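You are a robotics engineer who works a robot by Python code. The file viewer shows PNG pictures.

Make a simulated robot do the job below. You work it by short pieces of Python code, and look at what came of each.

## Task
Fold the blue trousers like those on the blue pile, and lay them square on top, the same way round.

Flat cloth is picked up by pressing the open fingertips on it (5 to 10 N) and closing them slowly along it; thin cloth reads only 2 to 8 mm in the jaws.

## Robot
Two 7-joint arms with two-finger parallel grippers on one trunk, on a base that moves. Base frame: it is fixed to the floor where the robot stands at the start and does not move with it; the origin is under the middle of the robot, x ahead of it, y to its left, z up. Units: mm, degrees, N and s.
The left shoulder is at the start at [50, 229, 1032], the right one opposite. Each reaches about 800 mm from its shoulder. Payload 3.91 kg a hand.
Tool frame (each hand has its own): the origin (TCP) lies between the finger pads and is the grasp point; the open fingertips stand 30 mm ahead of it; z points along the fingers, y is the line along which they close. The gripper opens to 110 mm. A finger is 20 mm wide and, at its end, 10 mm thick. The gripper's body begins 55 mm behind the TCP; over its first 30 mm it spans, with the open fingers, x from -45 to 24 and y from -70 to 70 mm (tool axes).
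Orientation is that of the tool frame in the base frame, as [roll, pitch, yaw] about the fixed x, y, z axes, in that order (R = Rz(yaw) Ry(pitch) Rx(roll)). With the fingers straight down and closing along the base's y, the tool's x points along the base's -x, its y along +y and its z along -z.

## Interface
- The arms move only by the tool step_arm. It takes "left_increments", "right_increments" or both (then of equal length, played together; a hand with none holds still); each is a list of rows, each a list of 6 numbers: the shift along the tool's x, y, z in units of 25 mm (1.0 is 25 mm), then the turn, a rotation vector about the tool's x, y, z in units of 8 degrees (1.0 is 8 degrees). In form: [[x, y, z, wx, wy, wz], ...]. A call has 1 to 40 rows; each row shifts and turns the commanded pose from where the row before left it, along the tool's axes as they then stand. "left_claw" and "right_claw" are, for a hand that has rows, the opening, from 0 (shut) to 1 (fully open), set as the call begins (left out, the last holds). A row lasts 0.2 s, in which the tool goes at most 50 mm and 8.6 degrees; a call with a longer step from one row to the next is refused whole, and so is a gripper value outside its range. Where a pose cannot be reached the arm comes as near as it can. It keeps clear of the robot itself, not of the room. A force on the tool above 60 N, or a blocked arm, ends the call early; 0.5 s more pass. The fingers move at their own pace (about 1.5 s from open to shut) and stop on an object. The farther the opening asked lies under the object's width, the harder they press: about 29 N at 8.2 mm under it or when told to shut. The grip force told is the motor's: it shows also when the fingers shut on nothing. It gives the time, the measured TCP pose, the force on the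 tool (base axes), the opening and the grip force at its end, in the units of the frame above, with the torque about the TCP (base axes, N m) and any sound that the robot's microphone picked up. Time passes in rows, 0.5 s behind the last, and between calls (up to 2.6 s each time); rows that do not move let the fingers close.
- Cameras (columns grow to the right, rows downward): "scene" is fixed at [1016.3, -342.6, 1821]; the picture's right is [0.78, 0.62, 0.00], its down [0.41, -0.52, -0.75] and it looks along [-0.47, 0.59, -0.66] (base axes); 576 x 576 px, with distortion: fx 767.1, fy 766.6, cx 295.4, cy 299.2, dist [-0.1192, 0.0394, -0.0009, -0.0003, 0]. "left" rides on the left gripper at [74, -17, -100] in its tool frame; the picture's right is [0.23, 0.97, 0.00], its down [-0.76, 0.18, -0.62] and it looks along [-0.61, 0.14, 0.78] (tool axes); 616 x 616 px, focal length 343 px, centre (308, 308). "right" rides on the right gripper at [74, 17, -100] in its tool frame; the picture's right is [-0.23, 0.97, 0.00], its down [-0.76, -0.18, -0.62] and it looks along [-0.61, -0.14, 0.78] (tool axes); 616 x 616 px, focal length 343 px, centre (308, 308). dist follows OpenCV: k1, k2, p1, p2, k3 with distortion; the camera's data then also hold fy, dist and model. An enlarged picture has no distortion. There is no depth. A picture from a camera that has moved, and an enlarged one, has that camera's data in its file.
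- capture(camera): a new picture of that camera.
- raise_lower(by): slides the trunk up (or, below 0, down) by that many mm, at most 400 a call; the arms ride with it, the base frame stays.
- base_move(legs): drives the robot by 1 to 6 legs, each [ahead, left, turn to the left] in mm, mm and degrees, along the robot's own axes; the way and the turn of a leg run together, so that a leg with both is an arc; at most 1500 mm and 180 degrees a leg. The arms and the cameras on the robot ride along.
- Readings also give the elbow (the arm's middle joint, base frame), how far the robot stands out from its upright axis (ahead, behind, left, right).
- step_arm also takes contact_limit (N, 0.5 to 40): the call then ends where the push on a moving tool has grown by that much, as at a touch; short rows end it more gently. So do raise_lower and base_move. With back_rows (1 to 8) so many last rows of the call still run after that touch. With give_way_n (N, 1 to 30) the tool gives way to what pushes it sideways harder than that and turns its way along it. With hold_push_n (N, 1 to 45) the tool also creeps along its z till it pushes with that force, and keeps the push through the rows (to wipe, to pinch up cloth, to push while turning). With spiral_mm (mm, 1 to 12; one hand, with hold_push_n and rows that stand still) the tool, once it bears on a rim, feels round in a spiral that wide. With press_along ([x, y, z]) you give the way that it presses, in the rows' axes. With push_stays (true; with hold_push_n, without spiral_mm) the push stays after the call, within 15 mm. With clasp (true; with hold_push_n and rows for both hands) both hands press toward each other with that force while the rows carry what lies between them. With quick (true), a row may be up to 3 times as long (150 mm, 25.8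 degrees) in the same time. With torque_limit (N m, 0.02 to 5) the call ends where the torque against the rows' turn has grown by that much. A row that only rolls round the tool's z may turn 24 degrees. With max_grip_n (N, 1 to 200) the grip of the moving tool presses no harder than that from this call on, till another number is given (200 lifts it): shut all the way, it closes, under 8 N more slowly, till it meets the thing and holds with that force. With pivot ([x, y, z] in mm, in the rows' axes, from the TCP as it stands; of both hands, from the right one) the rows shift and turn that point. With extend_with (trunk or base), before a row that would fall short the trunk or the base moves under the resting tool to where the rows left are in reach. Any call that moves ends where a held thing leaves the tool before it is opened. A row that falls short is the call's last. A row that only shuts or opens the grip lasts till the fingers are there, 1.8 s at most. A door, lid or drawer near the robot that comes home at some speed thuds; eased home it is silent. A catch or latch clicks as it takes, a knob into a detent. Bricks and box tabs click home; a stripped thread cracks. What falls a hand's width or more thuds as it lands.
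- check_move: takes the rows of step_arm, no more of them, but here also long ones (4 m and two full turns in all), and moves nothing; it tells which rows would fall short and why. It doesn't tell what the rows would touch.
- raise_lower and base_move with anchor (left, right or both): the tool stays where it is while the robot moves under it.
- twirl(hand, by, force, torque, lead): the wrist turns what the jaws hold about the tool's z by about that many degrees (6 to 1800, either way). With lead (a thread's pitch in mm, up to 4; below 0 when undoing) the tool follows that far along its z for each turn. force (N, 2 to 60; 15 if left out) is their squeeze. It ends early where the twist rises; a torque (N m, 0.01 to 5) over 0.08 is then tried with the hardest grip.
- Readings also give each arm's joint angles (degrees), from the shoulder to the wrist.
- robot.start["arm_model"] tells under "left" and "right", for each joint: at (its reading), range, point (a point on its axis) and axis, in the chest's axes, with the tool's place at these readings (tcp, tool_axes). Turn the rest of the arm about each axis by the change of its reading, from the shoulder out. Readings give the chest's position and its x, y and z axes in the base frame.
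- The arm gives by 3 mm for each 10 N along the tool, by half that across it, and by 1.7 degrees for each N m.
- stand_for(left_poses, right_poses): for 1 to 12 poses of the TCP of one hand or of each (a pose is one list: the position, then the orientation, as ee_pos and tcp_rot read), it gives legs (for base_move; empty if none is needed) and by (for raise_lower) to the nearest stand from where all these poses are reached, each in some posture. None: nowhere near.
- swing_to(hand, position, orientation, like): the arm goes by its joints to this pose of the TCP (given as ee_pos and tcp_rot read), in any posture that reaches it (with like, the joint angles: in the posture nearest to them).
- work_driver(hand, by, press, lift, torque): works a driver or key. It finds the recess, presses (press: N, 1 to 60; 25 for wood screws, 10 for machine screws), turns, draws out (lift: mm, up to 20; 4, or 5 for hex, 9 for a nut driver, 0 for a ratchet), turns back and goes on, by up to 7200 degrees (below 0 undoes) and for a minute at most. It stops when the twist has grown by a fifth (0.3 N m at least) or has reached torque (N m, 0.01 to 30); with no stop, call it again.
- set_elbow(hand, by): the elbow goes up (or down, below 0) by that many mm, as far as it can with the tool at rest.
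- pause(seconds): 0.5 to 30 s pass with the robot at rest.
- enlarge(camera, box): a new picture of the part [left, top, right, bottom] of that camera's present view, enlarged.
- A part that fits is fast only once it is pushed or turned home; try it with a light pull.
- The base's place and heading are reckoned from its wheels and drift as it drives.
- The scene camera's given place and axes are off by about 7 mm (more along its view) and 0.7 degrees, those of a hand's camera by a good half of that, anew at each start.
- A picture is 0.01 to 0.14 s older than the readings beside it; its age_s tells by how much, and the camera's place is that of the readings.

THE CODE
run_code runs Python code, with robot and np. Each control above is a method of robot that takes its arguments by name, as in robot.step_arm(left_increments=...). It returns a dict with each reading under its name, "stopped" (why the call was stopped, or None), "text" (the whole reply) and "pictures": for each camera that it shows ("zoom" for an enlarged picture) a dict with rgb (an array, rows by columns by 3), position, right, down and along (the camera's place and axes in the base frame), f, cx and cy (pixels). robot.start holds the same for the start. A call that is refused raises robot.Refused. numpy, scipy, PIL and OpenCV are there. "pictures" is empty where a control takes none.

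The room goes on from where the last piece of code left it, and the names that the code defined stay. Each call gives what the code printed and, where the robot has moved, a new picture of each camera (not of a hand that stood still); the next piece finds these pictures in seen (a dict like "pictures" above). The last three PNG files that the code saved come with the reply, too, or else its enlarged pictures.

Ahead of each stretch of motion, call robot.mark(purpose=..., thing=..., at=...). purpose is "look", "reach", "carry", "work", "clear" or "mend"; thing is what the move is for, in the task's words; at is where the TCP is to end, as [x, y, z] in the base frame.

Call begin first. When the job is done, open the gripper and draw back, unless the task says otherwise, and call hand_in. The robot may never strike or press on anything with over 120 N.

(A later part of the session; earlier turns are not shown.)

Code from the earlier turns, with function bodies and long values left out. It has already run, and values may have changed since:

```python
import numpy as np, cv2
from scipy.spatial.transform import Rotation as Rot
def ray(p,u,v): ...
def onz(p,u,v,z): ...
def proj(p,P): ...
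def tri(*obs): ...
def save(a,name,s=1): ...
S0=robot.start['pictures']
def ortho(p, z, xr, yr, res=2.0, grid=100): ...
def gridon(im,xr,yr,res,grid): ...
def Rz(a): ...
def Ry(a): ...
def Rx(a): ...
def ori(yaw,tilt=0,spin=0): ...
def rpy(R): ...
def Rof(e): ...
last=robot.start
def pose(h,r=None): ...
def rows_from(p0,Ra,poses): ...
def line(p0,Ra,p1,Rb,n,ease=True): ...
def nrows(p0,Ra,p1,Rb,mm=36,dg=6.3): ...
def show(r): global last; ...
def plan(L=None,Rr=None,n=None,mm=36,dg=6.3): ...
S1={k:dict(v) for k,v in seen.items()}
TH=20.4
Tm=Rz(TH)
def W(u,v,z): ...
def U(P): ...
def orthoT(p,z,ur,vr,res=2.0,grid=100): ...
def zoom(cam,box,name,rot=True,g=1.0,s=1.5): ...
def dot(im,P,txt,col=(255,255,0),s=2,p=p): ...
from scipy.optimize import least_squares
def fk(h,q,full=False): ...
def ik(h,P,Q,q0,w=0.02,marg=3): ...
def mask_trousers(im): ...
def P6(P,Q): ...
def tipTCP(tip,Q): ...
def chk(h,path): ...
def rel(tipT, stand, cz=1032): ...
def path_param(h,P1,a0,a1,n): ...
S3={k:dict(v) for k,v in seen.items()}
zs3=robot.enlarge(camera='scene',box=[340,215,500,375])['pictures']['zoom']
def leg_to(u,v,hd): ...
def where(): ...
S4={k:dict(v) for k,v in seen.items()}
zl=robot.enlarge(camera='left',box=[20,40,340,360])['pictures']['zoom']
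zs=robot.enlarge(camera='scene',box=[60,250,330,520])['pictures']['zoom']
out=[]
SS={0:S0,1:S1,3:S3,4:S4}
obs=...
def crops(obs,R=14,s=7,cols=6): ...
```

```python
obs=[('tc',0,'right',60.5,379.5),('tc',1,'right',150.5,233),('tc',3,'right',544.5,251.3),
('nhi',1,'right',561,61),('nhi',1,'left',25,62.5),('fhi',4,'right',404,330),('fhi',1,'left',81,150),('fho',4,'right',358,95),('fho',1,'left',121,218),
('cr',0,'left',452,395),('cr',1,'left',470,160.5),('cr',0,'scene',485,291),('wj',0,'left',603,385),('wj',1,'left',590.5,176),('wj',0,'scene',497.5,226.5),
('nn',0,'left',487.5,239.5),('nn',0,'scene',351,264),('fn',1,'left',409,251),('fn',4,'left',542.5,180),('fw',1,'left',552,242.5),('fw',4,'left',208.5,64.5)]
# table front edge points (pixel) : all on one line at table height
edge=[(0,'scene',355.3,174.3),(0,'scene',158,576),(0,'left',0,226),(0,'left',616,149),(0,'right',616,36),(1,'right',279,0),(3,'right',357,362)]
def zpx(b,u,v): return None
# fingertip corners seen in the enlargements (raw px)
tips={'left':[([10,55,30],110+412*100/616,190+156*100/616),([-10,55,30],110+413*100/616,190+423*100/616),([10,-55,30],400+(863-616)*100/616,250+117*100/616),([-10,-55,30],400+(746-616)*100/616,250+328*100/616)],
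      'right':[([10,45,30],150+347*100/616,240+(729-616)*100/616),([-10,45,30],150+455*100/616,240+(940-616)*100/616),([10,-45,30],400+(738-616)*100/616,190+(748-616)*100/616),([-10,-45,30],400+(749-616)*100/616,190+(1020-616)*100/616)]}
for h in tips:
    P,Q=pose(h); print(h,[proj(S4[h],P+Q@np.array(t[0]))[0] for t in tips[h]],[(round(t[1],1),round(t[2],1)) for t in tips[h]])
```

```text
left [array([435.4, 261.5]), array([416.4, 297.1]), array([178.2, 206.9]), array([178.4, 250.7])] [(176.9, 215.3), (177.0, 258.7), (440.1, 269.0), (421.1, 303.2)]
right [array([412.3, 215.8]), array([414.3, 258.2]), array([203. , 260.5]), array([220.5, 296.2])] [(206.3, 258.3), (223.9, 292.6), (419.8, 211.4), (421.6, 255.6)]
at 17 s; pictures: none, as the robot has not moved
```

```python
for h in tips: tips[h]=[([t[0][0],-t[0][1],t[0][2]],t[1],t[2]) for t in tips[h]]
def corr(p,c6):
    B=np.array([p['right'],p['down'],p['along']],float).T
    q=dict(p); q['position']=np.array(p['position'])+B@c6[:3]
    B2=B@Rot.from_rotvec(np.radians(c6[3:])).as_matrix()
    q['right'],q['down'],q['along']=B2.T; return q
names=sorted({o[0] for o in obs})
X0={n:tri(*[(SS[k][c],u,v) for m,k,c,u,v in obs if m==n])[0] for n in names}
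P3L=(np.array([641.7,462.7,993.2]),Rof([179.8,-40.1,22.0]))
scene_tips=[(P3L[0]+P3L[1]@np.array([10,-55,30]),597/1.5,497/1.5),(P3L[0]+P3L[1]@np.array([-10,-55,30]),543/1.5,521/1.5)]
print([proj(zs3,t[0])*1.5 for t in scene_tips])
cams=['left','right','scene']
def unpack(x):
    C={c:x[6*i:6*i+6] for i,c in enumerate(cams)}; o=18
    ed=x[o:o+3]; o+=3; J=x[o:o+24].reshape(2,4,3); o+=24; odo=x[o:o+3]; o+=3; tz=x[o]; o+=1
    return C,ed,J,odo,tz,x[o:].reshape(-1,3)
kk={0:0,1:1,3:2,4:3}
def camof(k,c,C,J,odo):
    p=corr(SS[k][c],C[c])
    if c!='scene':
        p['position']=p['position']+J[cams.index(c),kk[k]]
        if k==4:
            Rr=Rz(odo[2]); b=np.array([184,240,0]); p['position']=Rr@(p['position']-b)+b+[odo[0],odo[1],0]
            for a in('right','down','along'): p[a]=Rr@p[a]
    return p
def res(x):
    C,ed,J,odo,tz,X=unpack(x); r=[]
    for n,k,c,u,v in obs: r+=list((proj(camof(k,c,C,J,odo),X[names.index(n)])[0]-[u,v])/1.2)
    nrm=np.array([np.cos(np.radians(ed[0])),np.sin(np.radians(ed[0])),0])
    for k,c,u,v in edge: r.append((onz(camof(k,c,C,J,odo),u,v,ed[2])@nrm-ed[1])/3)
    r.append((X[names.index('tc')][2]-ed[2])/1); r.append((X[names.index('tc')]@nrm-ed[1])/1)
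    for n in names:
        if n!='tc': r.append((X[names.index(n)][2]-ed[2]-7)/4)
    for h in tips:
        P,Q=pose(h,R4); p=corr(S4[h],C[h])
        for t,u,v in tips[h]: r+=list((proj(p,P+Q@(np.array(t)+[0,0,tz]))[0]-[u,v])/1.0)
    p=corr(zs3,C['scene']*0); 
    # scene correction expressed in the scene camera's own axes (zoom shares them)
    p=corr(zs3,C['scene'])
    for P,u,v in scene_tips: r+=list((proj(p,P+J[0,2])[0]-[u,v])/4)
    for c in cams:
        s=(2.5,0.3) if c!='scene' else (5,0.5)
        r+=list(C[c][:3]/s[0])+list(C[c][3:]/s[1])
    r+=list(J.ravel()/2)+list(odo/[4,4,0.4])+[tz/1.0]
    return np.array(r)
R4=last
x0=np.r_[np.zeros(18),[20.4,480,830],np.zeros(28),np.array([X0[n] for n in names]).ravel()]
s=least_squares(res,x0,loss='soft_l1')
C,ed,J,odo,tz,X=unpack(s.x)
np.set_printoptions(precision=2)
print(C,ed,odo,tz,s.cost); print(J)
np.set_printoptions(precision=1)
for n,P in zip(names,X): print(n,U(P))
print(s.fun[:2*len(obs)+len(edge)])
```

```text
[array([[577.1, 568.7]]), array([[521.5, 590. ]])]
{'left': array([-1.03, -3.15,  2.72,  0.02,  0.01,  0.54]), 'right': array([-2.08,  1.17,  1.81, -0.06, -0.07,  0.2 ]), 'scene': array([ 0.35,  2.23, -0.16, -0.78, -0.4 ,  0.36])} [ 20.22 481.81 828.47] [-6.63 -9.07  0.1 ] -0.7390072874903838 21.97688124330872
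[[[ 0.56  0.05  0.12]
  [ 0.17  1.26 -1.15]
  [-1.77 -0.48  0.12]
  [-1.89  0.67 -0.24]]

 [[ 3.58  0.44  1.16]
  [-1.15  0.37 -0.17]
  [ 0.55 -0.39  0.22]
  [ 0.54 -2.44  0.17]]]
cr [831.5 493.  832. ]
fhi [ 901.2 -225.2  837. ]
fho [1090.  -224.3  845.4]
fn [1114.2  476.8  835.5]
fw [1022.   771.5  835.2]
nhi [ 743.  -222.8  835.4]
nn [561.8 495.4 833.9]
tc [ 480.  -706.3  828.5]
wj [831.6 707.9 836.2]
[ 0.1  0.5 -0.5 -1.3  0.1  0.   0.3  0.3  0.1 -0.5  0.1 -0.   0.3 -0.2  0.3 -0.   2.2 -0.7  0.5  0.3 -0.3  0.3 -0.8  0.3 -0.3 -0.1  0.5  0.3  0.
  0.2 -0.1  0.   0.  -0.4 -0.1  0.2 -0.1  0.  -0.9  0.2 -0.3  0.1  0.2  0.1 -1.3  1.4 -1.4 -0.  -0.6]
at 17 s; pictures: none, as the robot has not moved
```

```python
CAL={c:C[c].copy() for c in cams}
def cal(pics): return {c:corr(p,CAL[c]) for c,p in pics.items() if c in CAL}
def zoomc(cam,box):
    return corr(robot.enlarge(camera=cam,box=box)['pictures']['zoom'],CAL[cam])
c4=cal(S4)
for nm,c,u,v in (('hem outer','right',358,96),('hem inner','right',403,330),('edge','right',0,194),('waist corner','left',208,65),('notch','left',542,180),('waistband seam','left',244,94)):
    print(nm,U(onz(c4[c],u,v,834)))
r=robot.base_move(legs=[[72,0,0]],contact_limit=10); show(r); where()
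S5=cal({c:robot.capture(camera=c)['pictures'][c] for c in cams})
save(np.hstack([orthoT(S5['left'],834,(800,1250),(400,850),0.8,50),orthoT(S5['right'],834,(800,1250),(-350,100),0.8,50)]),'o1.png')
```

```text
hem outer [1105.3 -218.   834. ]
hem inner [ 910.2 -217.1  834. ]
edge [1106.9  131.1  834. ]
waist corner [1034.4  775.7  834. ]
notch [1127.   479.6  834. ]
waistband seam [1031.5  740.6  834. ]
stopped: None t 19.1
left [691.1, 922.8, 992.6] [179.8, -40.1, 42.4] F [0.2, 0.4, 0.0] gap 110.0 gf 0.0 
    q [100.9, 55.0, -87.4, 69.2, -112.0, 70.4, 37.9] el [311.0, 791.0, 1070.0]
right [1008.6, 192.9, 992.6] [-179.9, -39.9, 20.0] F [-0.1, 0.0, -0.4] gap 90.0 gf 0.1 
    q [119.0, 39.6, -123.0, 65.9, -80.7, 50.2, 25.8] el [651.0, -27.1, 1144.0]
base [250.0, 263.7, 20.5] chest [250.9, 265.4, 1032.5] out [710.0, 300.0, 540.0, 480.0]
base T [326.2 160. ] 0.1
left tcp T [969.4 624.  992.6] tip T [987.4 631.2 969.7]
right tcp T [1012.6 -170.8  992.6] tip T [1031.8 -170.9  969.6]
at 19 s; pictures: scene, right, left, o1.png
```

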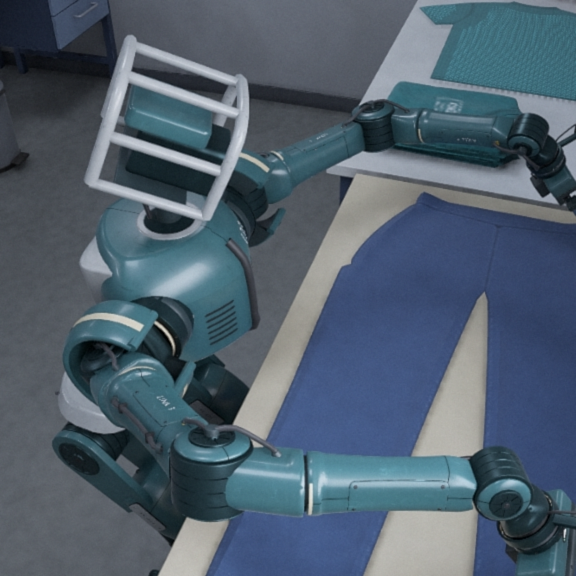

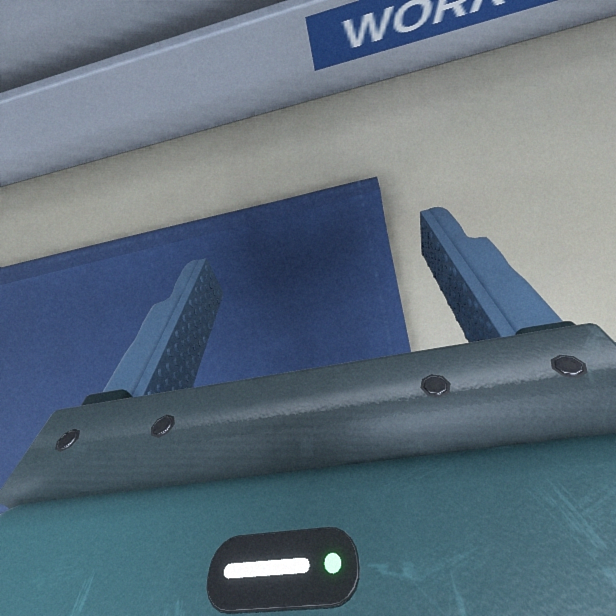

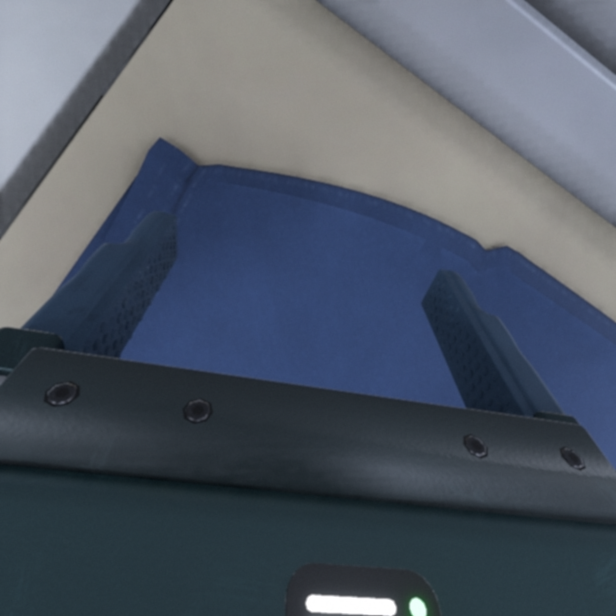

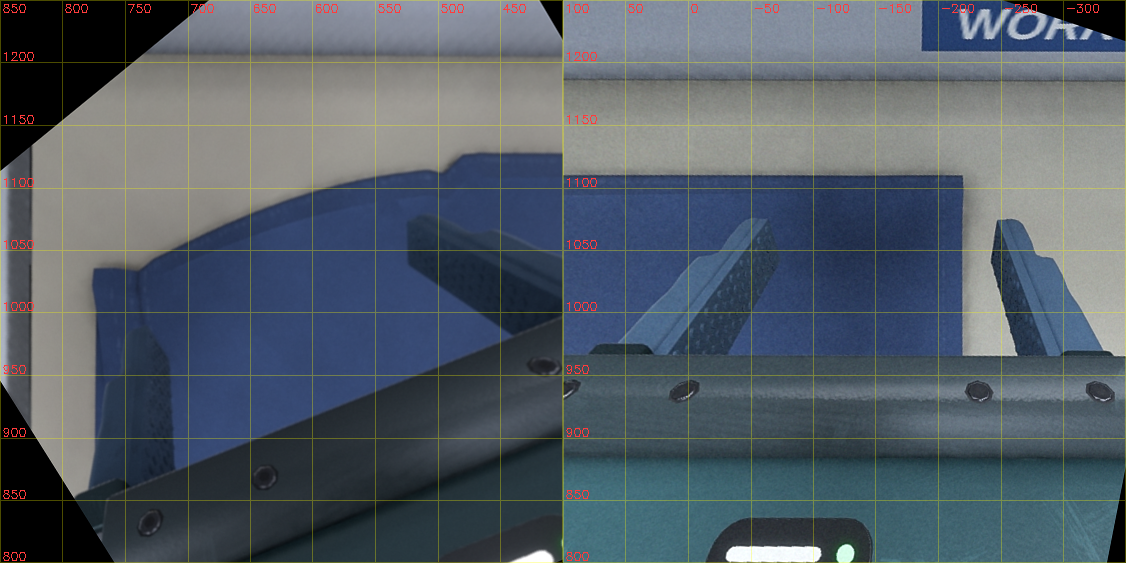

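```python
def tcp_from_contact(cT,Q):
    # cT: table coords of the lowest fingertip edge (middle between the fingers)
    sx=-np.sign(Q[2,0]) if abs(Q[2,0])>0.05 else 0
    return W(*cT)-Q@np.array([10*sx,0,30.])
def contact(h):
    P,Q=pose(h); sx=-np.sign(Q[2,0]) if abs(Q[2,0])>0.05 else 0
    return U(P+Q@np.array([10*sx,0,30.]))
QL=ori(TH+21,40,180); QR=ori(TH,40,180)
PL=tcp_from_contact((1058,641,848),QL); PR=tcp_from_contact((1084,-153,848),QR)
kw=plan((PL,QL),(PR,QR),n=6)
print(robot.check_move(**kw)['text'])
for h,P,Q in(('left',PL-[0,0,20],QL),('right',PR-[0,0,20],QR)):
    print(ik(h,Rz(-20.5)@(P-last['chest position']),Rz(-20.5)@Q,last[h+'_joint angles']))
robot.mark(purpose='reach',thing='far leg of the blue trousers (hip and hem)',at=[float(x) for x in PR])
r=robot.step_arm(**kw,left_claw=0.73,right_claw=0.73); show(r); print(contact('left'),contact('right'))
```

```text
every row is in reach
(array([  85.8,   37.6,  -86.5,   36.1, -108.7,   50.6,   25.4]), np.float64(0.016223009139661678), np.float64(0.003724976088480821))
(array([  98.2,   28. , -120.6,   44.8,  -78.1,   38.3,   19.4]), np.float64(0.00892794169679816), np.float64(0.002147856278964468))
stopped: None t 20.7
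left [758.8, 962.2, 877.4] [-179.7, -39.8, 41.2] F [0.3, 0.3, 0.1] gap 80.0 gf 0.0 
    q [87.9, 37.7, -86.4, 36.0, -108.3, 52.9, 24.3] el [398.0, 750.0, 1024.1]
right [1057.4, 230.6, 878.3] [179.9, -40.0, 20.6] F [-0.4, 0.1, -0.2] gap 80.0 gf 0.1 
    q [99.8, 28.1, -119.2, 45.0, -78.3, 40.7, 18.6] el [683.8, 43.0, 1071.1]
base [249.6, 263.5, 20.5] chest [249.7, 265.3, 1032.6] out [770.0, 300.0, 540.0, 430.0]
  * left joints allow a turn about the tool's z of [190.0, -150.0]
  * right joints allow a turn about the tool's z of [160.0, -190.0]
[1057.3  641.6  848. ] [1083.1 -152.5  848.9]
at 21 s; pictures: scene, right, left
```

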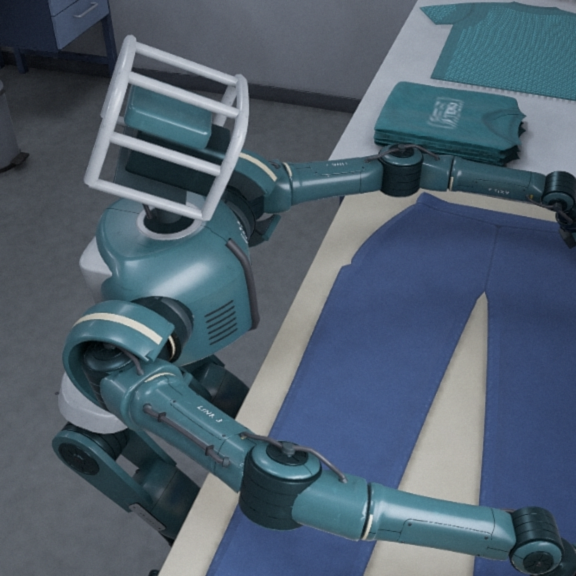

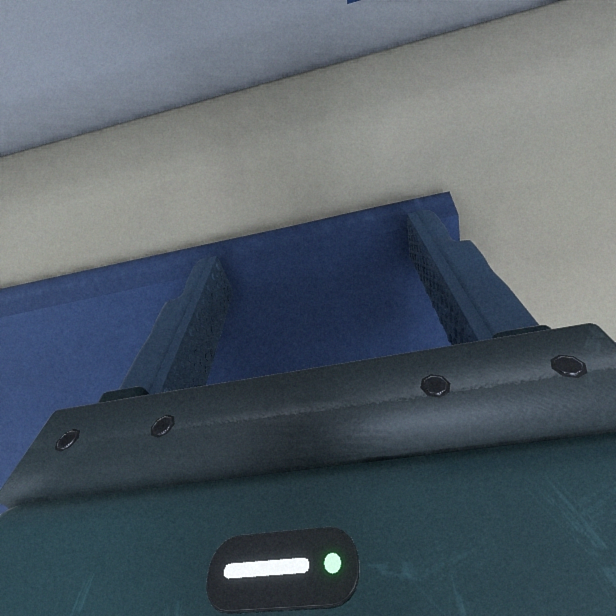

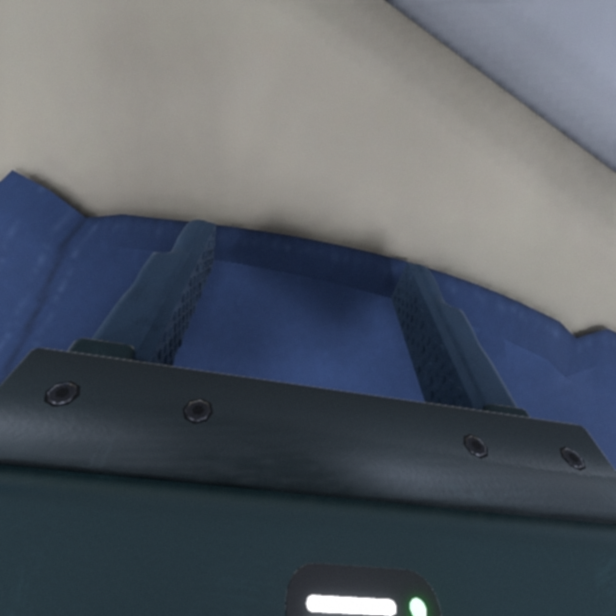

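```python
S6=cal(seen)
print([U(onz(S6['left'],u,v,833)) for u,v in((216,224),(300,237),(395,257))])
print([U(onz(S6['right'],u,v,833)) for u,v in((200,246),(450,191))])
def down_in_tool(h): return [float(x) for x in pose(h)[1].T@np.array([0,0,-1.])]
print(down_in_tool('left'),down_in_tool('right'))
Z=[0.]*6
robot.mark(purpose='reach',thing='far leg of the blue trousers (hip and hem)',at=[float(x) for x in PR-[0,0,18]])
try:
    r=robot.step_arm(left_increments=[Z]*8,right_increments=[Z]*8,hold_push_n=7,press_along=down_in_tool('right')); show(r); print(contact('left'),contact('right')); print(r['text'][-300:])
except robot.Refused as e: print('refused',e)
```

```text
[array([1060.8,  690.6,  833. ]), array([1076.9,  653.7,  833. ]), array([1094.1,  607.4,  833. ])]
[array([1111.9,  -92.3,  833. ]), array([1112. , -219.1,  833. ])]
[-0.6401096994849556, 0.004022704741811489, 0.7682729921530761] [-0.6427876096865393, -0.001336999096114358, 0.7660432763668658]
stopped: None t 22.8
left [758.3, 961.2, 859.1] [179.7, -40.3, 41.7] F [-0.7, 0.7, 5.2] gap 79.9 gf 0.1 
    q [85.8, 38.0, -86.5, 36.7, -108.8, 50.5, 25.8] el [395.9, 751.0, 1015.1]
right [1057.0, 230.0, 855.5] [179.9, -40.1, 20.6] F [-0.3, -0.2, 0.0] gap 80.0 gf 0.1 
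    q [97.6, 28.0, -119.6, 44.7, -79.1, 38.4, 19.3] el [685.0, 44.0, 1060.1]
base [249.6, 263.6, 20.5] chest [249.4, 264.9, 1032.6] out [770.0, 300.0, 530.0, 430.0]
  * left joints allow a turn about the tool's z of [200.0, -150.0]
  * right joints allow a turn about the tool's z of [160.0, -190.0]
[1056.8  640.7  829.8] [1082.6 -152.9  826.1]
rn about the tool's z of: [160.0, -190.0]
trunk travel left (down, up): [-253.0, 250.0]
robot x, y, heading: [249.6, 263.6, 20.5]
stands out: [770.0, 300.0, 530.0, 430.0]
chest position: [249.4, 264.9, 1032.6]
chest axes: [[0.9372, 0.3489, 0.0007], [-0.3489, 0.9372, 0.0003], [-0.0005, -0.0006, 1.0]]
at 23 s; pictures: scene, right, left
```

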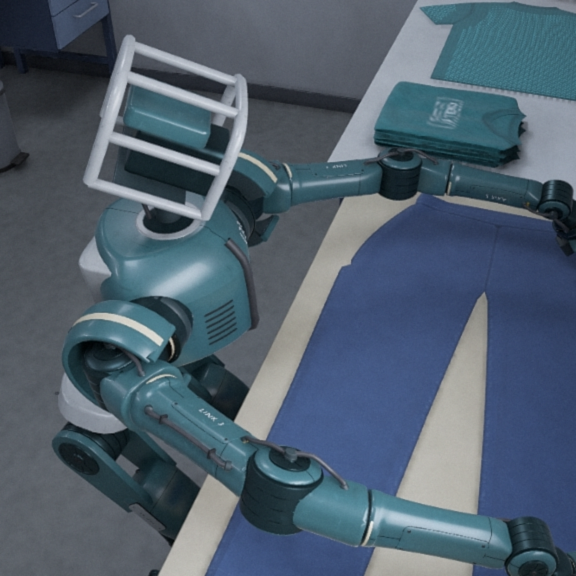

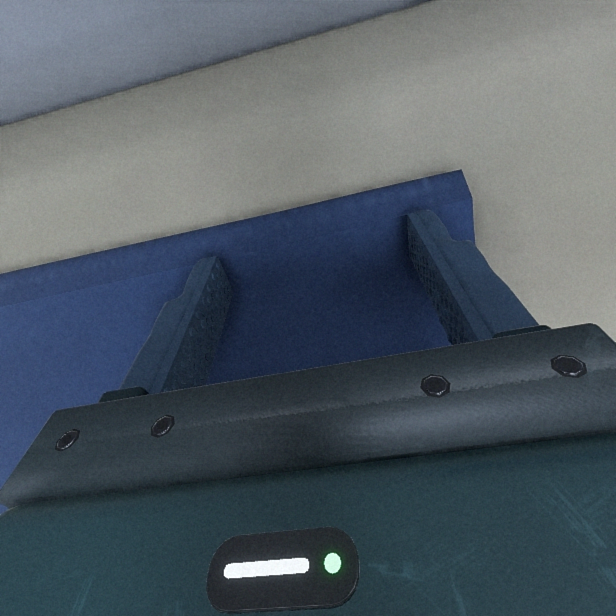

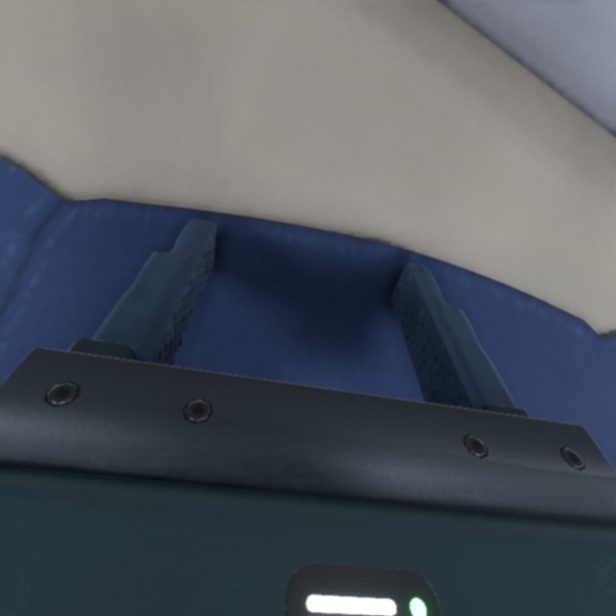

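```python
r=robot.step_arm(left_increments=[Z]*6,right_increments=[Z]*6,hold_push_n=7.5,press_along=down_in_tool('right')); show(r); print(contact('left'),contact('right'), r['left_wrist_torque'], r['right_wrist_torque'])
```

```text
stopped: None t 24.1
left [758.0, 961.2, 858.9] [179.4, -40.5, 41.8] F [-0.4, 0.9, 7.5] gap 79.9 gf 0.1 
    q [85.7, 38.1, -86.4, 36.7, -108.8, 50.1, 25.9] el [395.1, 750.9, 1014.1]
right [1057.3, 229.8, 850.0] [-179.5, -40.6, 20.2] F [-0.5, -0.7, 7.1] gap 80.0 gf 0.2 
    q [96.7, 28.0, -119.4, 44.5, -79.2, 37.2, 19.5] el [685.8, 44.0, 1056.0]
base [249.6, 263.6, 20.5] chest [248.8, 264.4, 1032.6] out [770.0, 300.0, 530.0, 430.0]
  * left joints allow a turn about the tool's z of [200.0, -150.0]
  * right joints allow a turn about the tool's z of [160.0, -190.0]
[1056.7  640.7  829.6] [1083.  -152.9  820.7] [-0.14, -0.13, 0.02] [0.17, -0.05, 0.02]
at 24 s; pictures: scene, right
```

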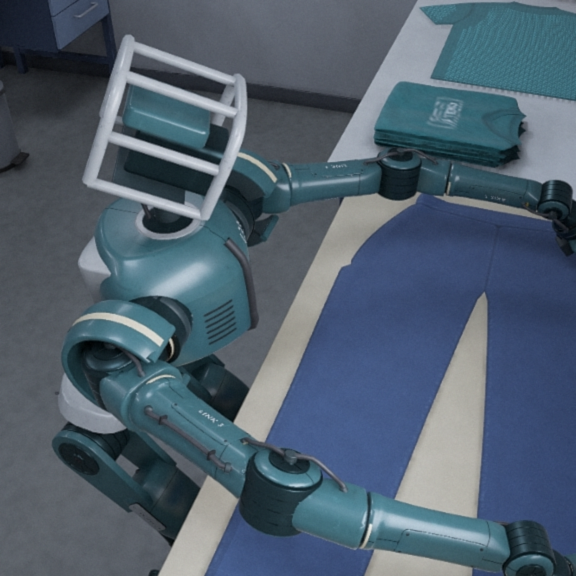

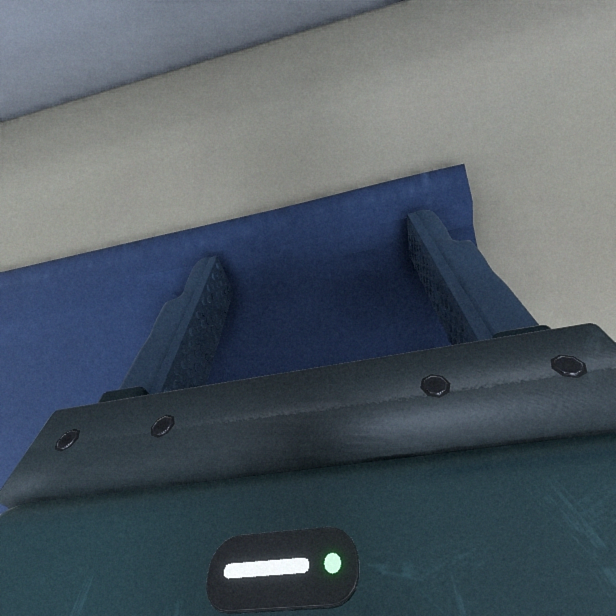

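```python
def close_rows(h,shift_l,roll=0,n=5,extra=4):
    P,Q=pose(h); l=Q[:,1].copy(); l[2]=0; l/=np.linalg.norm(l)
    if (Tm.T@l)[1]<0: l=-l
    f=np.cross(l,[0,0,1.])
    ps=[]; Q2=Rot.from_rotvec(f*np.radians(roll)).as_matrix()@Q
    for i in range(1,n+1): ps.append((P+l*shift_l*i/n,Q2))
    return rows_from(P,Q,ps)+[Z]*extra
robot.mark(purpose='reach',thing='far leg of the blue trousers (pinch)',at=[float(x) for x in pose('right')[0]+W(0,36,0)])
r=robot.step_arm(left_increments=close_rows('left',-35,-0.3),right_increments=close_rows('right',35,0.25),left_claw=0,right_claw=0,hold_push_n=7.5,press_along=down_in_tool('right')); show(r); print(contact('left'),contact('right'))
```

```text
stopped: None t 26.6
left [781.8, 934.0, 858.4] [179.5, -40.7, 41.5] F [-0.6, -1.5, 7.5] gap 4.6 gf 29.0 
    q [86.0, 34.2, -87.3, 35.8, -110.6, 50.6, 29.4] el [412.1, 738.1, 1014.9]
right [1045.0, 264.3, 850.5] [-179.5, -40.7, 20.4] F [-1.5, 1.6, 7.9] gap 4.6 gf 29.1 
    q [97.7, 25.1, -121.1, 46.8, -82.2, 37.0, 26.3] el [686.0, 58.9, 1061.0]
base [249.6, 263.5, 20.5] chest [248.6, 264.3, 1032.6] out [770.0, 300.0, 490.0, 420.0]
  * left joints allow a turn about the tool's z of [200.0, -140.0]
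  * right joints allow a turn about the tool's z of [150.0, -200.0]
[1069.6  607.   829.1] [1083.6 -116.3  821.2]
at 27 s; pictures: scene, right, left
```

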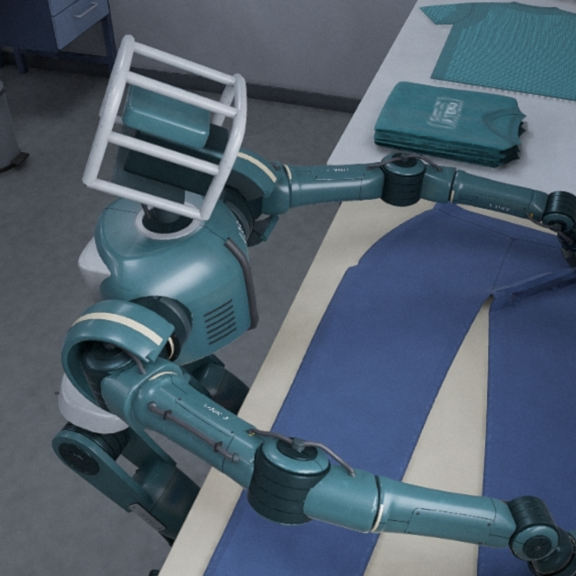

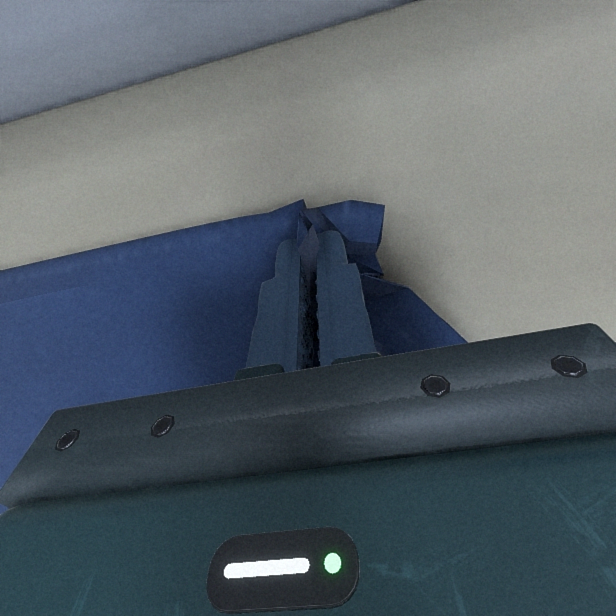

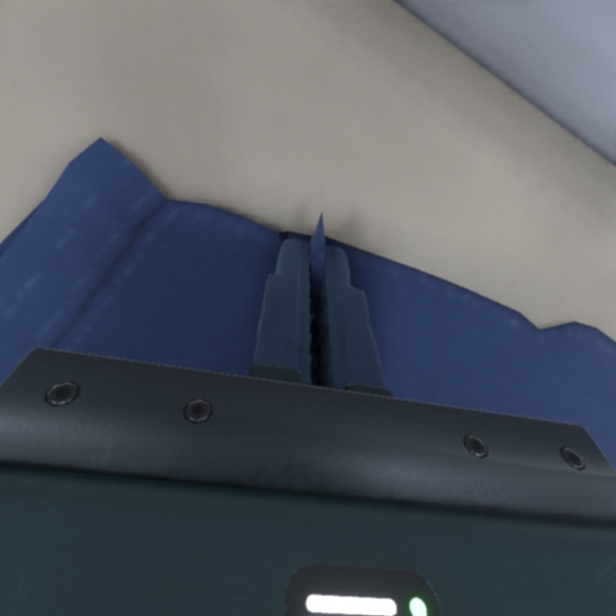

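```python
S7=cal(seen)
s0=corr(S0['scene'],CAL['scene'])
a=orthoT(s0,834,(450,1100),(-250,900),1.2,50); b=orthoT(S7['scene'],834,(450,1100),(-250,900),1.2,50)
save(np.vstack([a,b]),'o1.png')
z=zoomc('scene',[400,180,576,356]); save(255*(z['rgb']/255)**0.7,'a.png',1.5)
```

```text
at 27 s; pictures: o1.png, a.png
```

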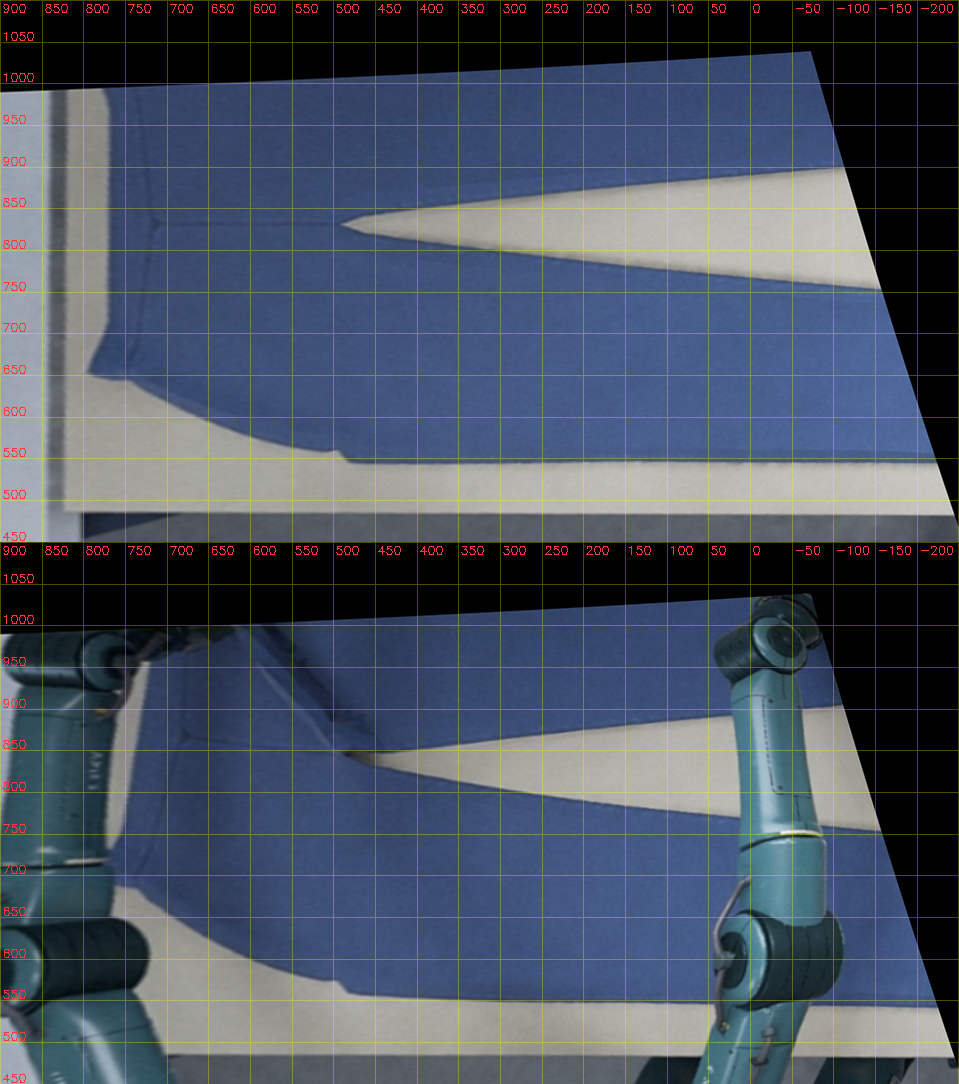

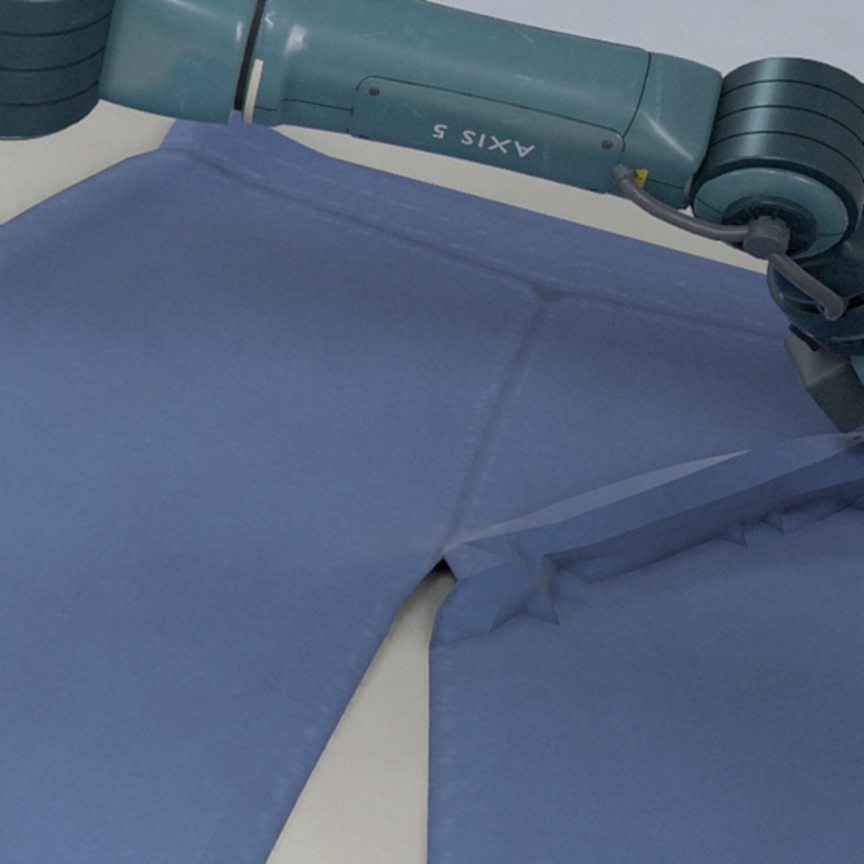

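```python
robot.mark(purpose='mend',thing='far leg of the blue trousers (too large a pleat)',at=[float(x) for x in pose('right')[0]-W(0,36,0)])
r=robot.step_arm(left_increments=close_rows('left',42,0,n=5,extra=2),right_increments=close_rows('right',-40,0,n=5,extra=2),left_claw=0.78,right_claw=0.75,hold_push_n=7,press_along=down_in_tool('right')); show(r); print(contact('left'),contact('right'))
S8=cal({c:robot.capture(camera=c)['pictures'][c] for c in cams})
save(orthoT(S8['scene'],834,(450,1100),(-250,900),1.2,50),'o1.png')
```

```text
stopped: None t 28.2
left [755.6, 964.5, 858.6] [178.8, -40.8, 41.9] F [1.8, -2.1, 6.8] gap 85.4 gf 0.1 
    q [85.4, 38.9, -85.8, 37.2, -108.5, 49.6, 25.2] el [392.0, 753.0, 1012.9]
right [1058.7, 227.3, 850.1] [-179.2, -40.7, 20.0] F [-1.2, 3.1, 7.3] gap 82.1 gf 0.0 
    q [96.3, 28.4, -118.3, 44.2, -79.3, 37.3, 18.7] el [686.0, 42.0, 1054.0]
base [249.6, 263.6, 20.5] chest [248.9, 264.4, 1032.6] out [770.0, 300.0, 540.0, 430.0]
  * left joints allow a turn about the tool's z of [190.0, -150.0]
  * right joints allow a turn about the tool's z of [160.0, -190.0]
[1055.8  644.5  829.4] [1083.5 -155.7  820.8]
at 28 s; pictures: scene, right, left, o1.png
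```

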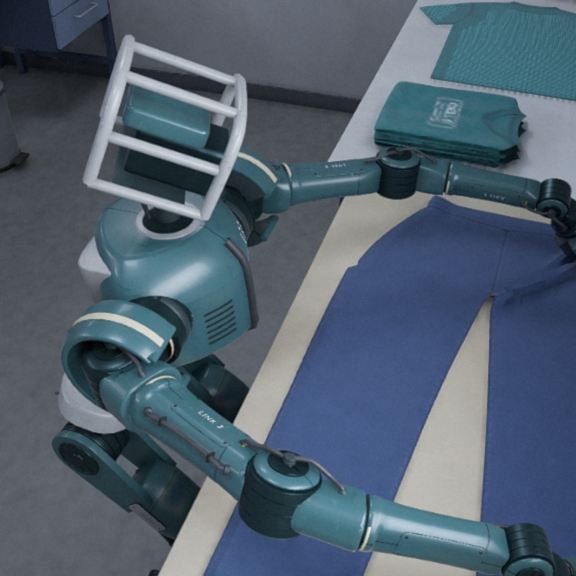

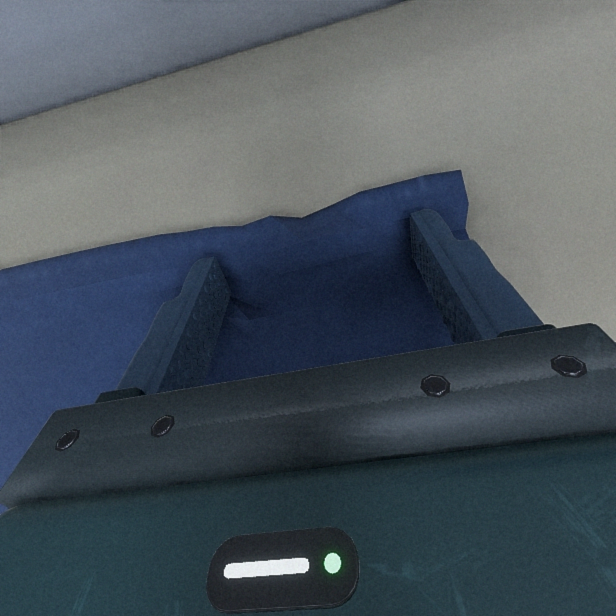

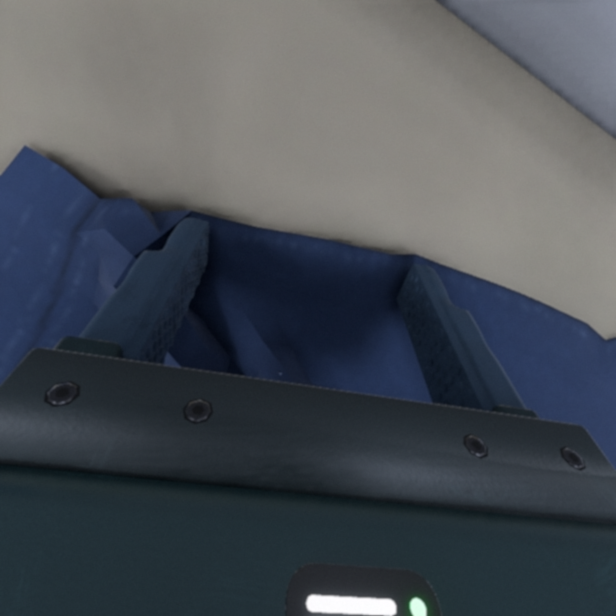

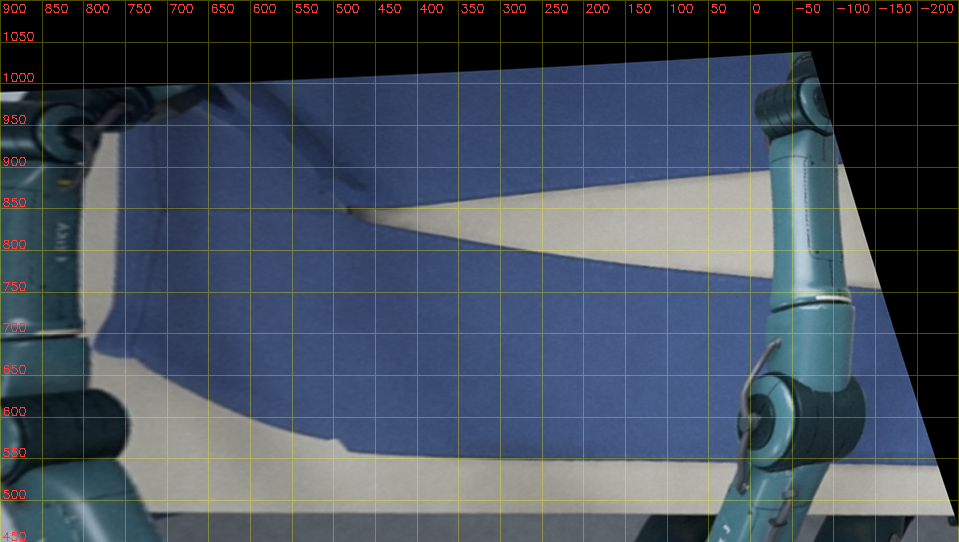

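```python
QL=Rot.from_rotvec(W(np.cos(np.radians(21)),np.sin(np.radians(21)),0)*np.radians(-0.3)).as_matrix()@ori(TH+21,40,180)
QR=Rot.from_rotvec(W(1,0,0)*np.radians(0.25)).as_matrix()@ori(TH,40,180)
def both(Lps,Rps): return dict(left_increments=rows_from(*pose('left'),Lps),right_increments=rows_from(*pose('right'),Rps))
pl,_=pose('left'); pr,_=pose('right')
r=robot.step_arm(**both([(pl+[0,0,11],QL),(tcp_from_contact((1051,643,840),QL),QL)],[(pr+[0,0,11],QR),(tcp_from_contact((1085,-172,831),QR),QR)])); show(r)
r=robot.step_arm(left_increments=[Z]*10,right_increments=[Z]*10,left_claw=0.38,right_claw=0.38,hold_push_n=7.5,press_along=down_in_tool('right')); show(r); print(contact('left'),contact('right'), r['left_wrist_torque'], r['right_wrist_torque'])
```

```text
stopped: None t 29.8
left [751.5, 963.8, 863.8] [-179.8, -39.4, 41.5] F [0.3, 0.5, -0.2] gap 85.8 gf 0.1 
    q [86.5, 39.3, -86.3, 38.2, -109.0, 52.3, 25.7] el [390.0, 754.9, 1018.1]
right [1066.9, 212.4, 854.1] [-179.7, -39.3, 20.4] F [-0.1, 0.1, 0.1] gap 82.2 gf 0.0 
    q [95.4, 28.3, -115.9, 39.8, -76.5, 40.4, 12.5] el [686.1, 43.0, 1051.0]
base [249.6, 263.5, 20.5] chest [250.1, 265.0, 1032.6] out [770.0, 300.0, 540.0, 430.0]
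  * left joints allow a turn about the tool's z of [200.0, -150.0]
  * right joints allow a turn about the tool's z of [160.0, -180.0]
stopped: None t 32.9
left [750.7, 964.2, 858.9] [179.8, -39.9, 41.7] F [-0.2, 0.5, 7.1] gap 41.3 gf 0.0 
    q [85.7, 39.6, -86.3, 38.5, -109.2, 51.1, 26.2] el [388.9, 755.0, 1015.1]
right [1067.0, 211.9, 850.2] [-179.7, -40.2, 20.2] F [0.6, 0.9, 7.3] gap 40.3 gf 0.9 
    q [94.9, 28.4, -116.1, 40.1, -77.2, 38.9, 13.3] el [686.0, 43.1, 1048.0]
base [249.6, 263.6, 20.5] chest [249.1, 264.6, 1032.8] out [780.0, 300.0, 530.0, 430.0]
  * left joints allow a turn about the tool's z of [200.0, -150.0]
  * right joints allow a turn about the tool's z of [160.0, -180.0]
[1050.5  646.2  829.5] [1085.7 -173.2  820.8] [-0.05, -0.1, 0.01] [0.05, -0.12, 0.01]
at 33 s; pictures: scene, right, left
```

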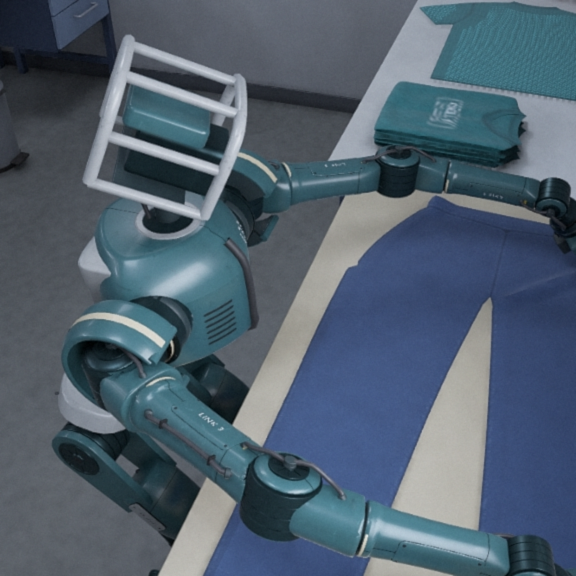

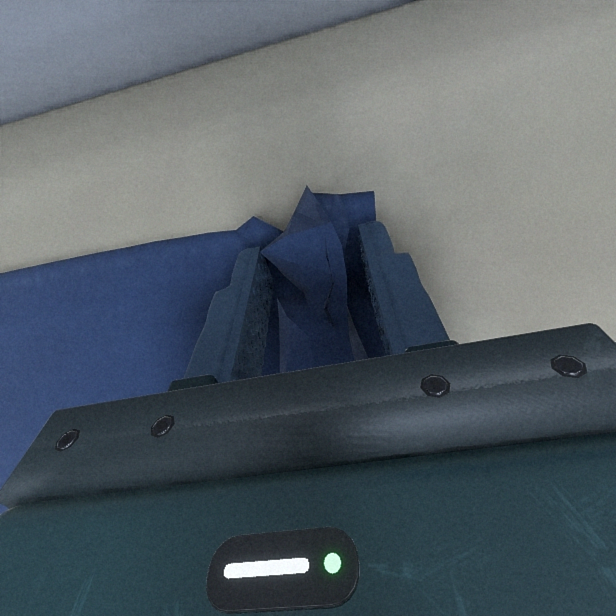

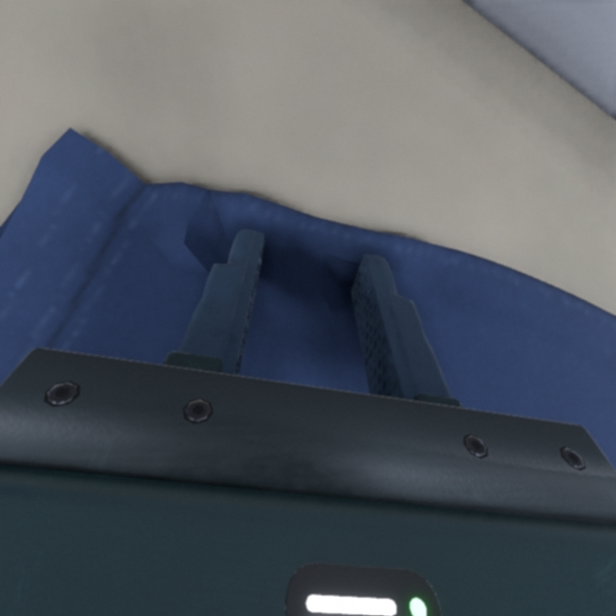

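```python
robot.mark(purpose='reach',thing='far leg of the blue trousers (pinch)',at=[float(x) for x in pose('right')[0]+W(0,16,0)])
r=robot.step_arm(left_increments=close_rows('left',-12,-0.1,n=2,extra=4),right_increments=close_rows('right',17,0,n=2,extra=4),left_claw=0,right_claw=0,hold_push_n=7.5,press_along=down_in_tool('right')); show(r); print(contact('left'),contact('right'))
S9=cal({c:robot.capture(camera=c)['pictures'][c] for c in cams})
save(orthoT(S9['scene'],834,(450,1100),(-250,900),1.2,50),'o1.png')
```

```text
stopped: None t 34.6
left [759.2, 954.3, 858.7] [179.7, -39.7, 42.0] F [0.5, -0.6, 6.9] gap 3.0 gf 29.0 
    q [85.8, 38.1, -86.5, 38.0, -109.7, 51.5, 27.5] el [395.0, 751.0, 1015.1]
right [1061.2, 228.1, 850.5] [179.8, -39.9, 20.5] F [-0.9, -0.5, 8.6] gap 4.6 gf 29.1 
    q [95.6, 27.0, -117.4, 41.5, -79.0, 39.0, 17.1] el [686.0, 50.1, 1050.9]
base [249.6, 263.5, 20.5] chest [248.9, 264.4, 1032.8] out [780.0, 300.0, 520.0, 420.0]
  * left joints allow a turn about the tool's z of [200.0, -150.0]
  * right joints allow a turn about the tool's z of [160.0, -190.0]
[1054.9  633.9  829.2] [1085.7 -156.2  821.1]
at 35 s; pictures: scene, right, left, o1.png
```

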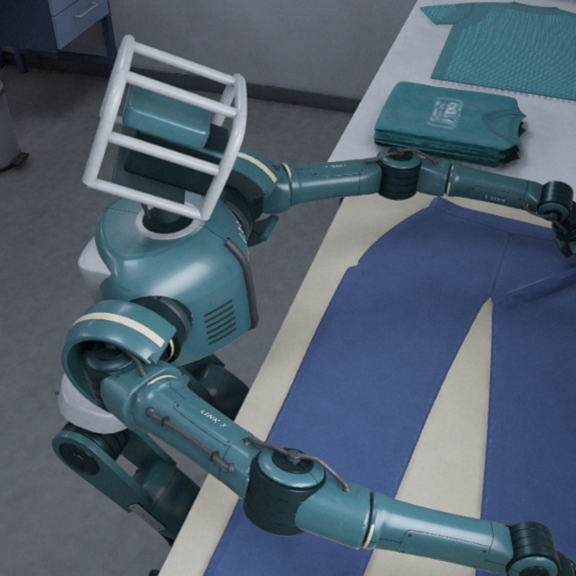

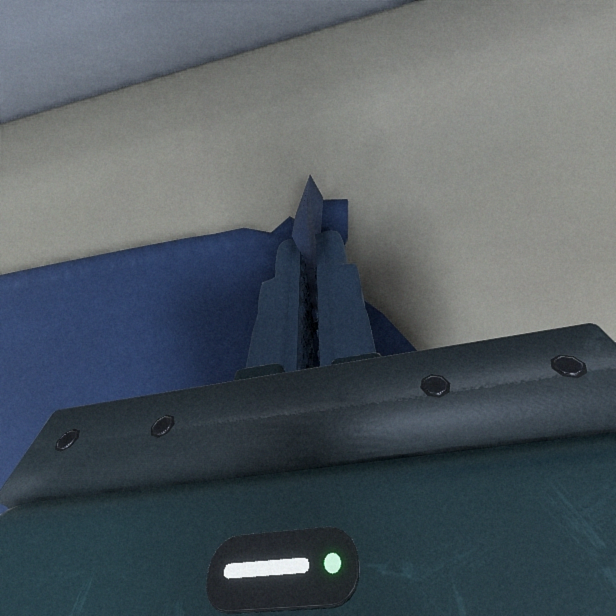

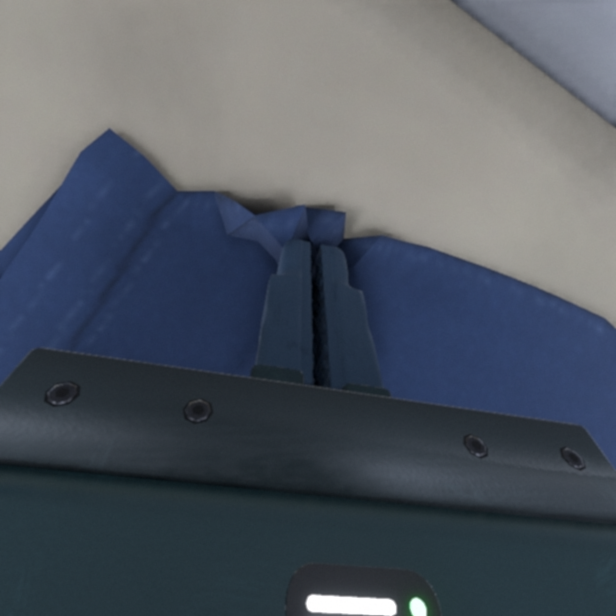

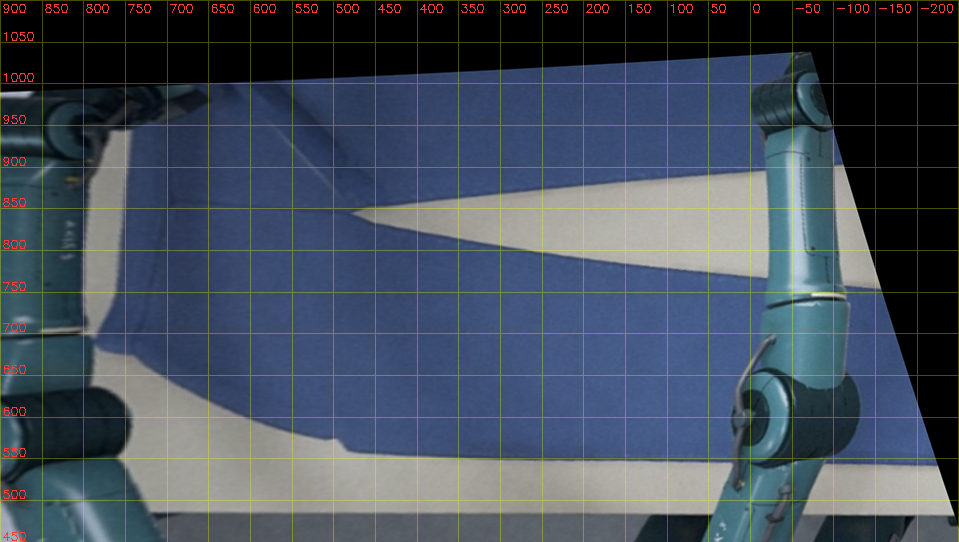

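```python
def tip_pose(tipT,Q): return (W(*tipT)-Q@np.array([0,0,25.]),Q)   # pinch point: 5 mm behind the fingertips
def pinch(h):
    P,Q=pose(h); return U(P+Q@np.array([0,0,25.]))
print(pinch('left'),pinch('right'))
def half_arc(a,b,ang0,ang1,n,bulge,up=True):
    a=np.array(a,float);b=np.array(b,float);out=[]
    for t in np.arange(1,n+1)/n:
        s=0.5*t+0.5*(3*t*t-2*t**3)
        lin=a+(b-a)*s
        cir=lin.copy()
        if up: k1,k2=1-np.cos(s*np.pi/2),np.sin(s*np.pi/2)
        else: k1,k2=np.sin(s*np.pi/2),1-np.cos(s*np.pi/2)
        cir[:2]=a[:2]+(b[:2]-a[:2])*k1; cir[2]=a[2]+(b[2]-a[2])*k2
        an=np.array(ang0)+(np.array(ang1)-np.array(ang0))*s
        out.append(tip_pose(lin+(cir-lin)*bulge,ori(*an)))
    return out
n=16
Lp=half_arc(pinch('left'),(858,634,829+200),(TH+21.4,40,180),(TH,52,180),n,0.35)
Rp=half_arc(pinch('right'),(828,-160,821+235),(TH,40,180),(TH,52,180),n,0.35)
kw=both(Lp,Rp); print(robot.check_move(**kw)['text'])
```

```text
[1059.1  635.6  839.5] [1090.2 -156.2  831.3]
every row is in reach
at 35 s; pictures: scene
```

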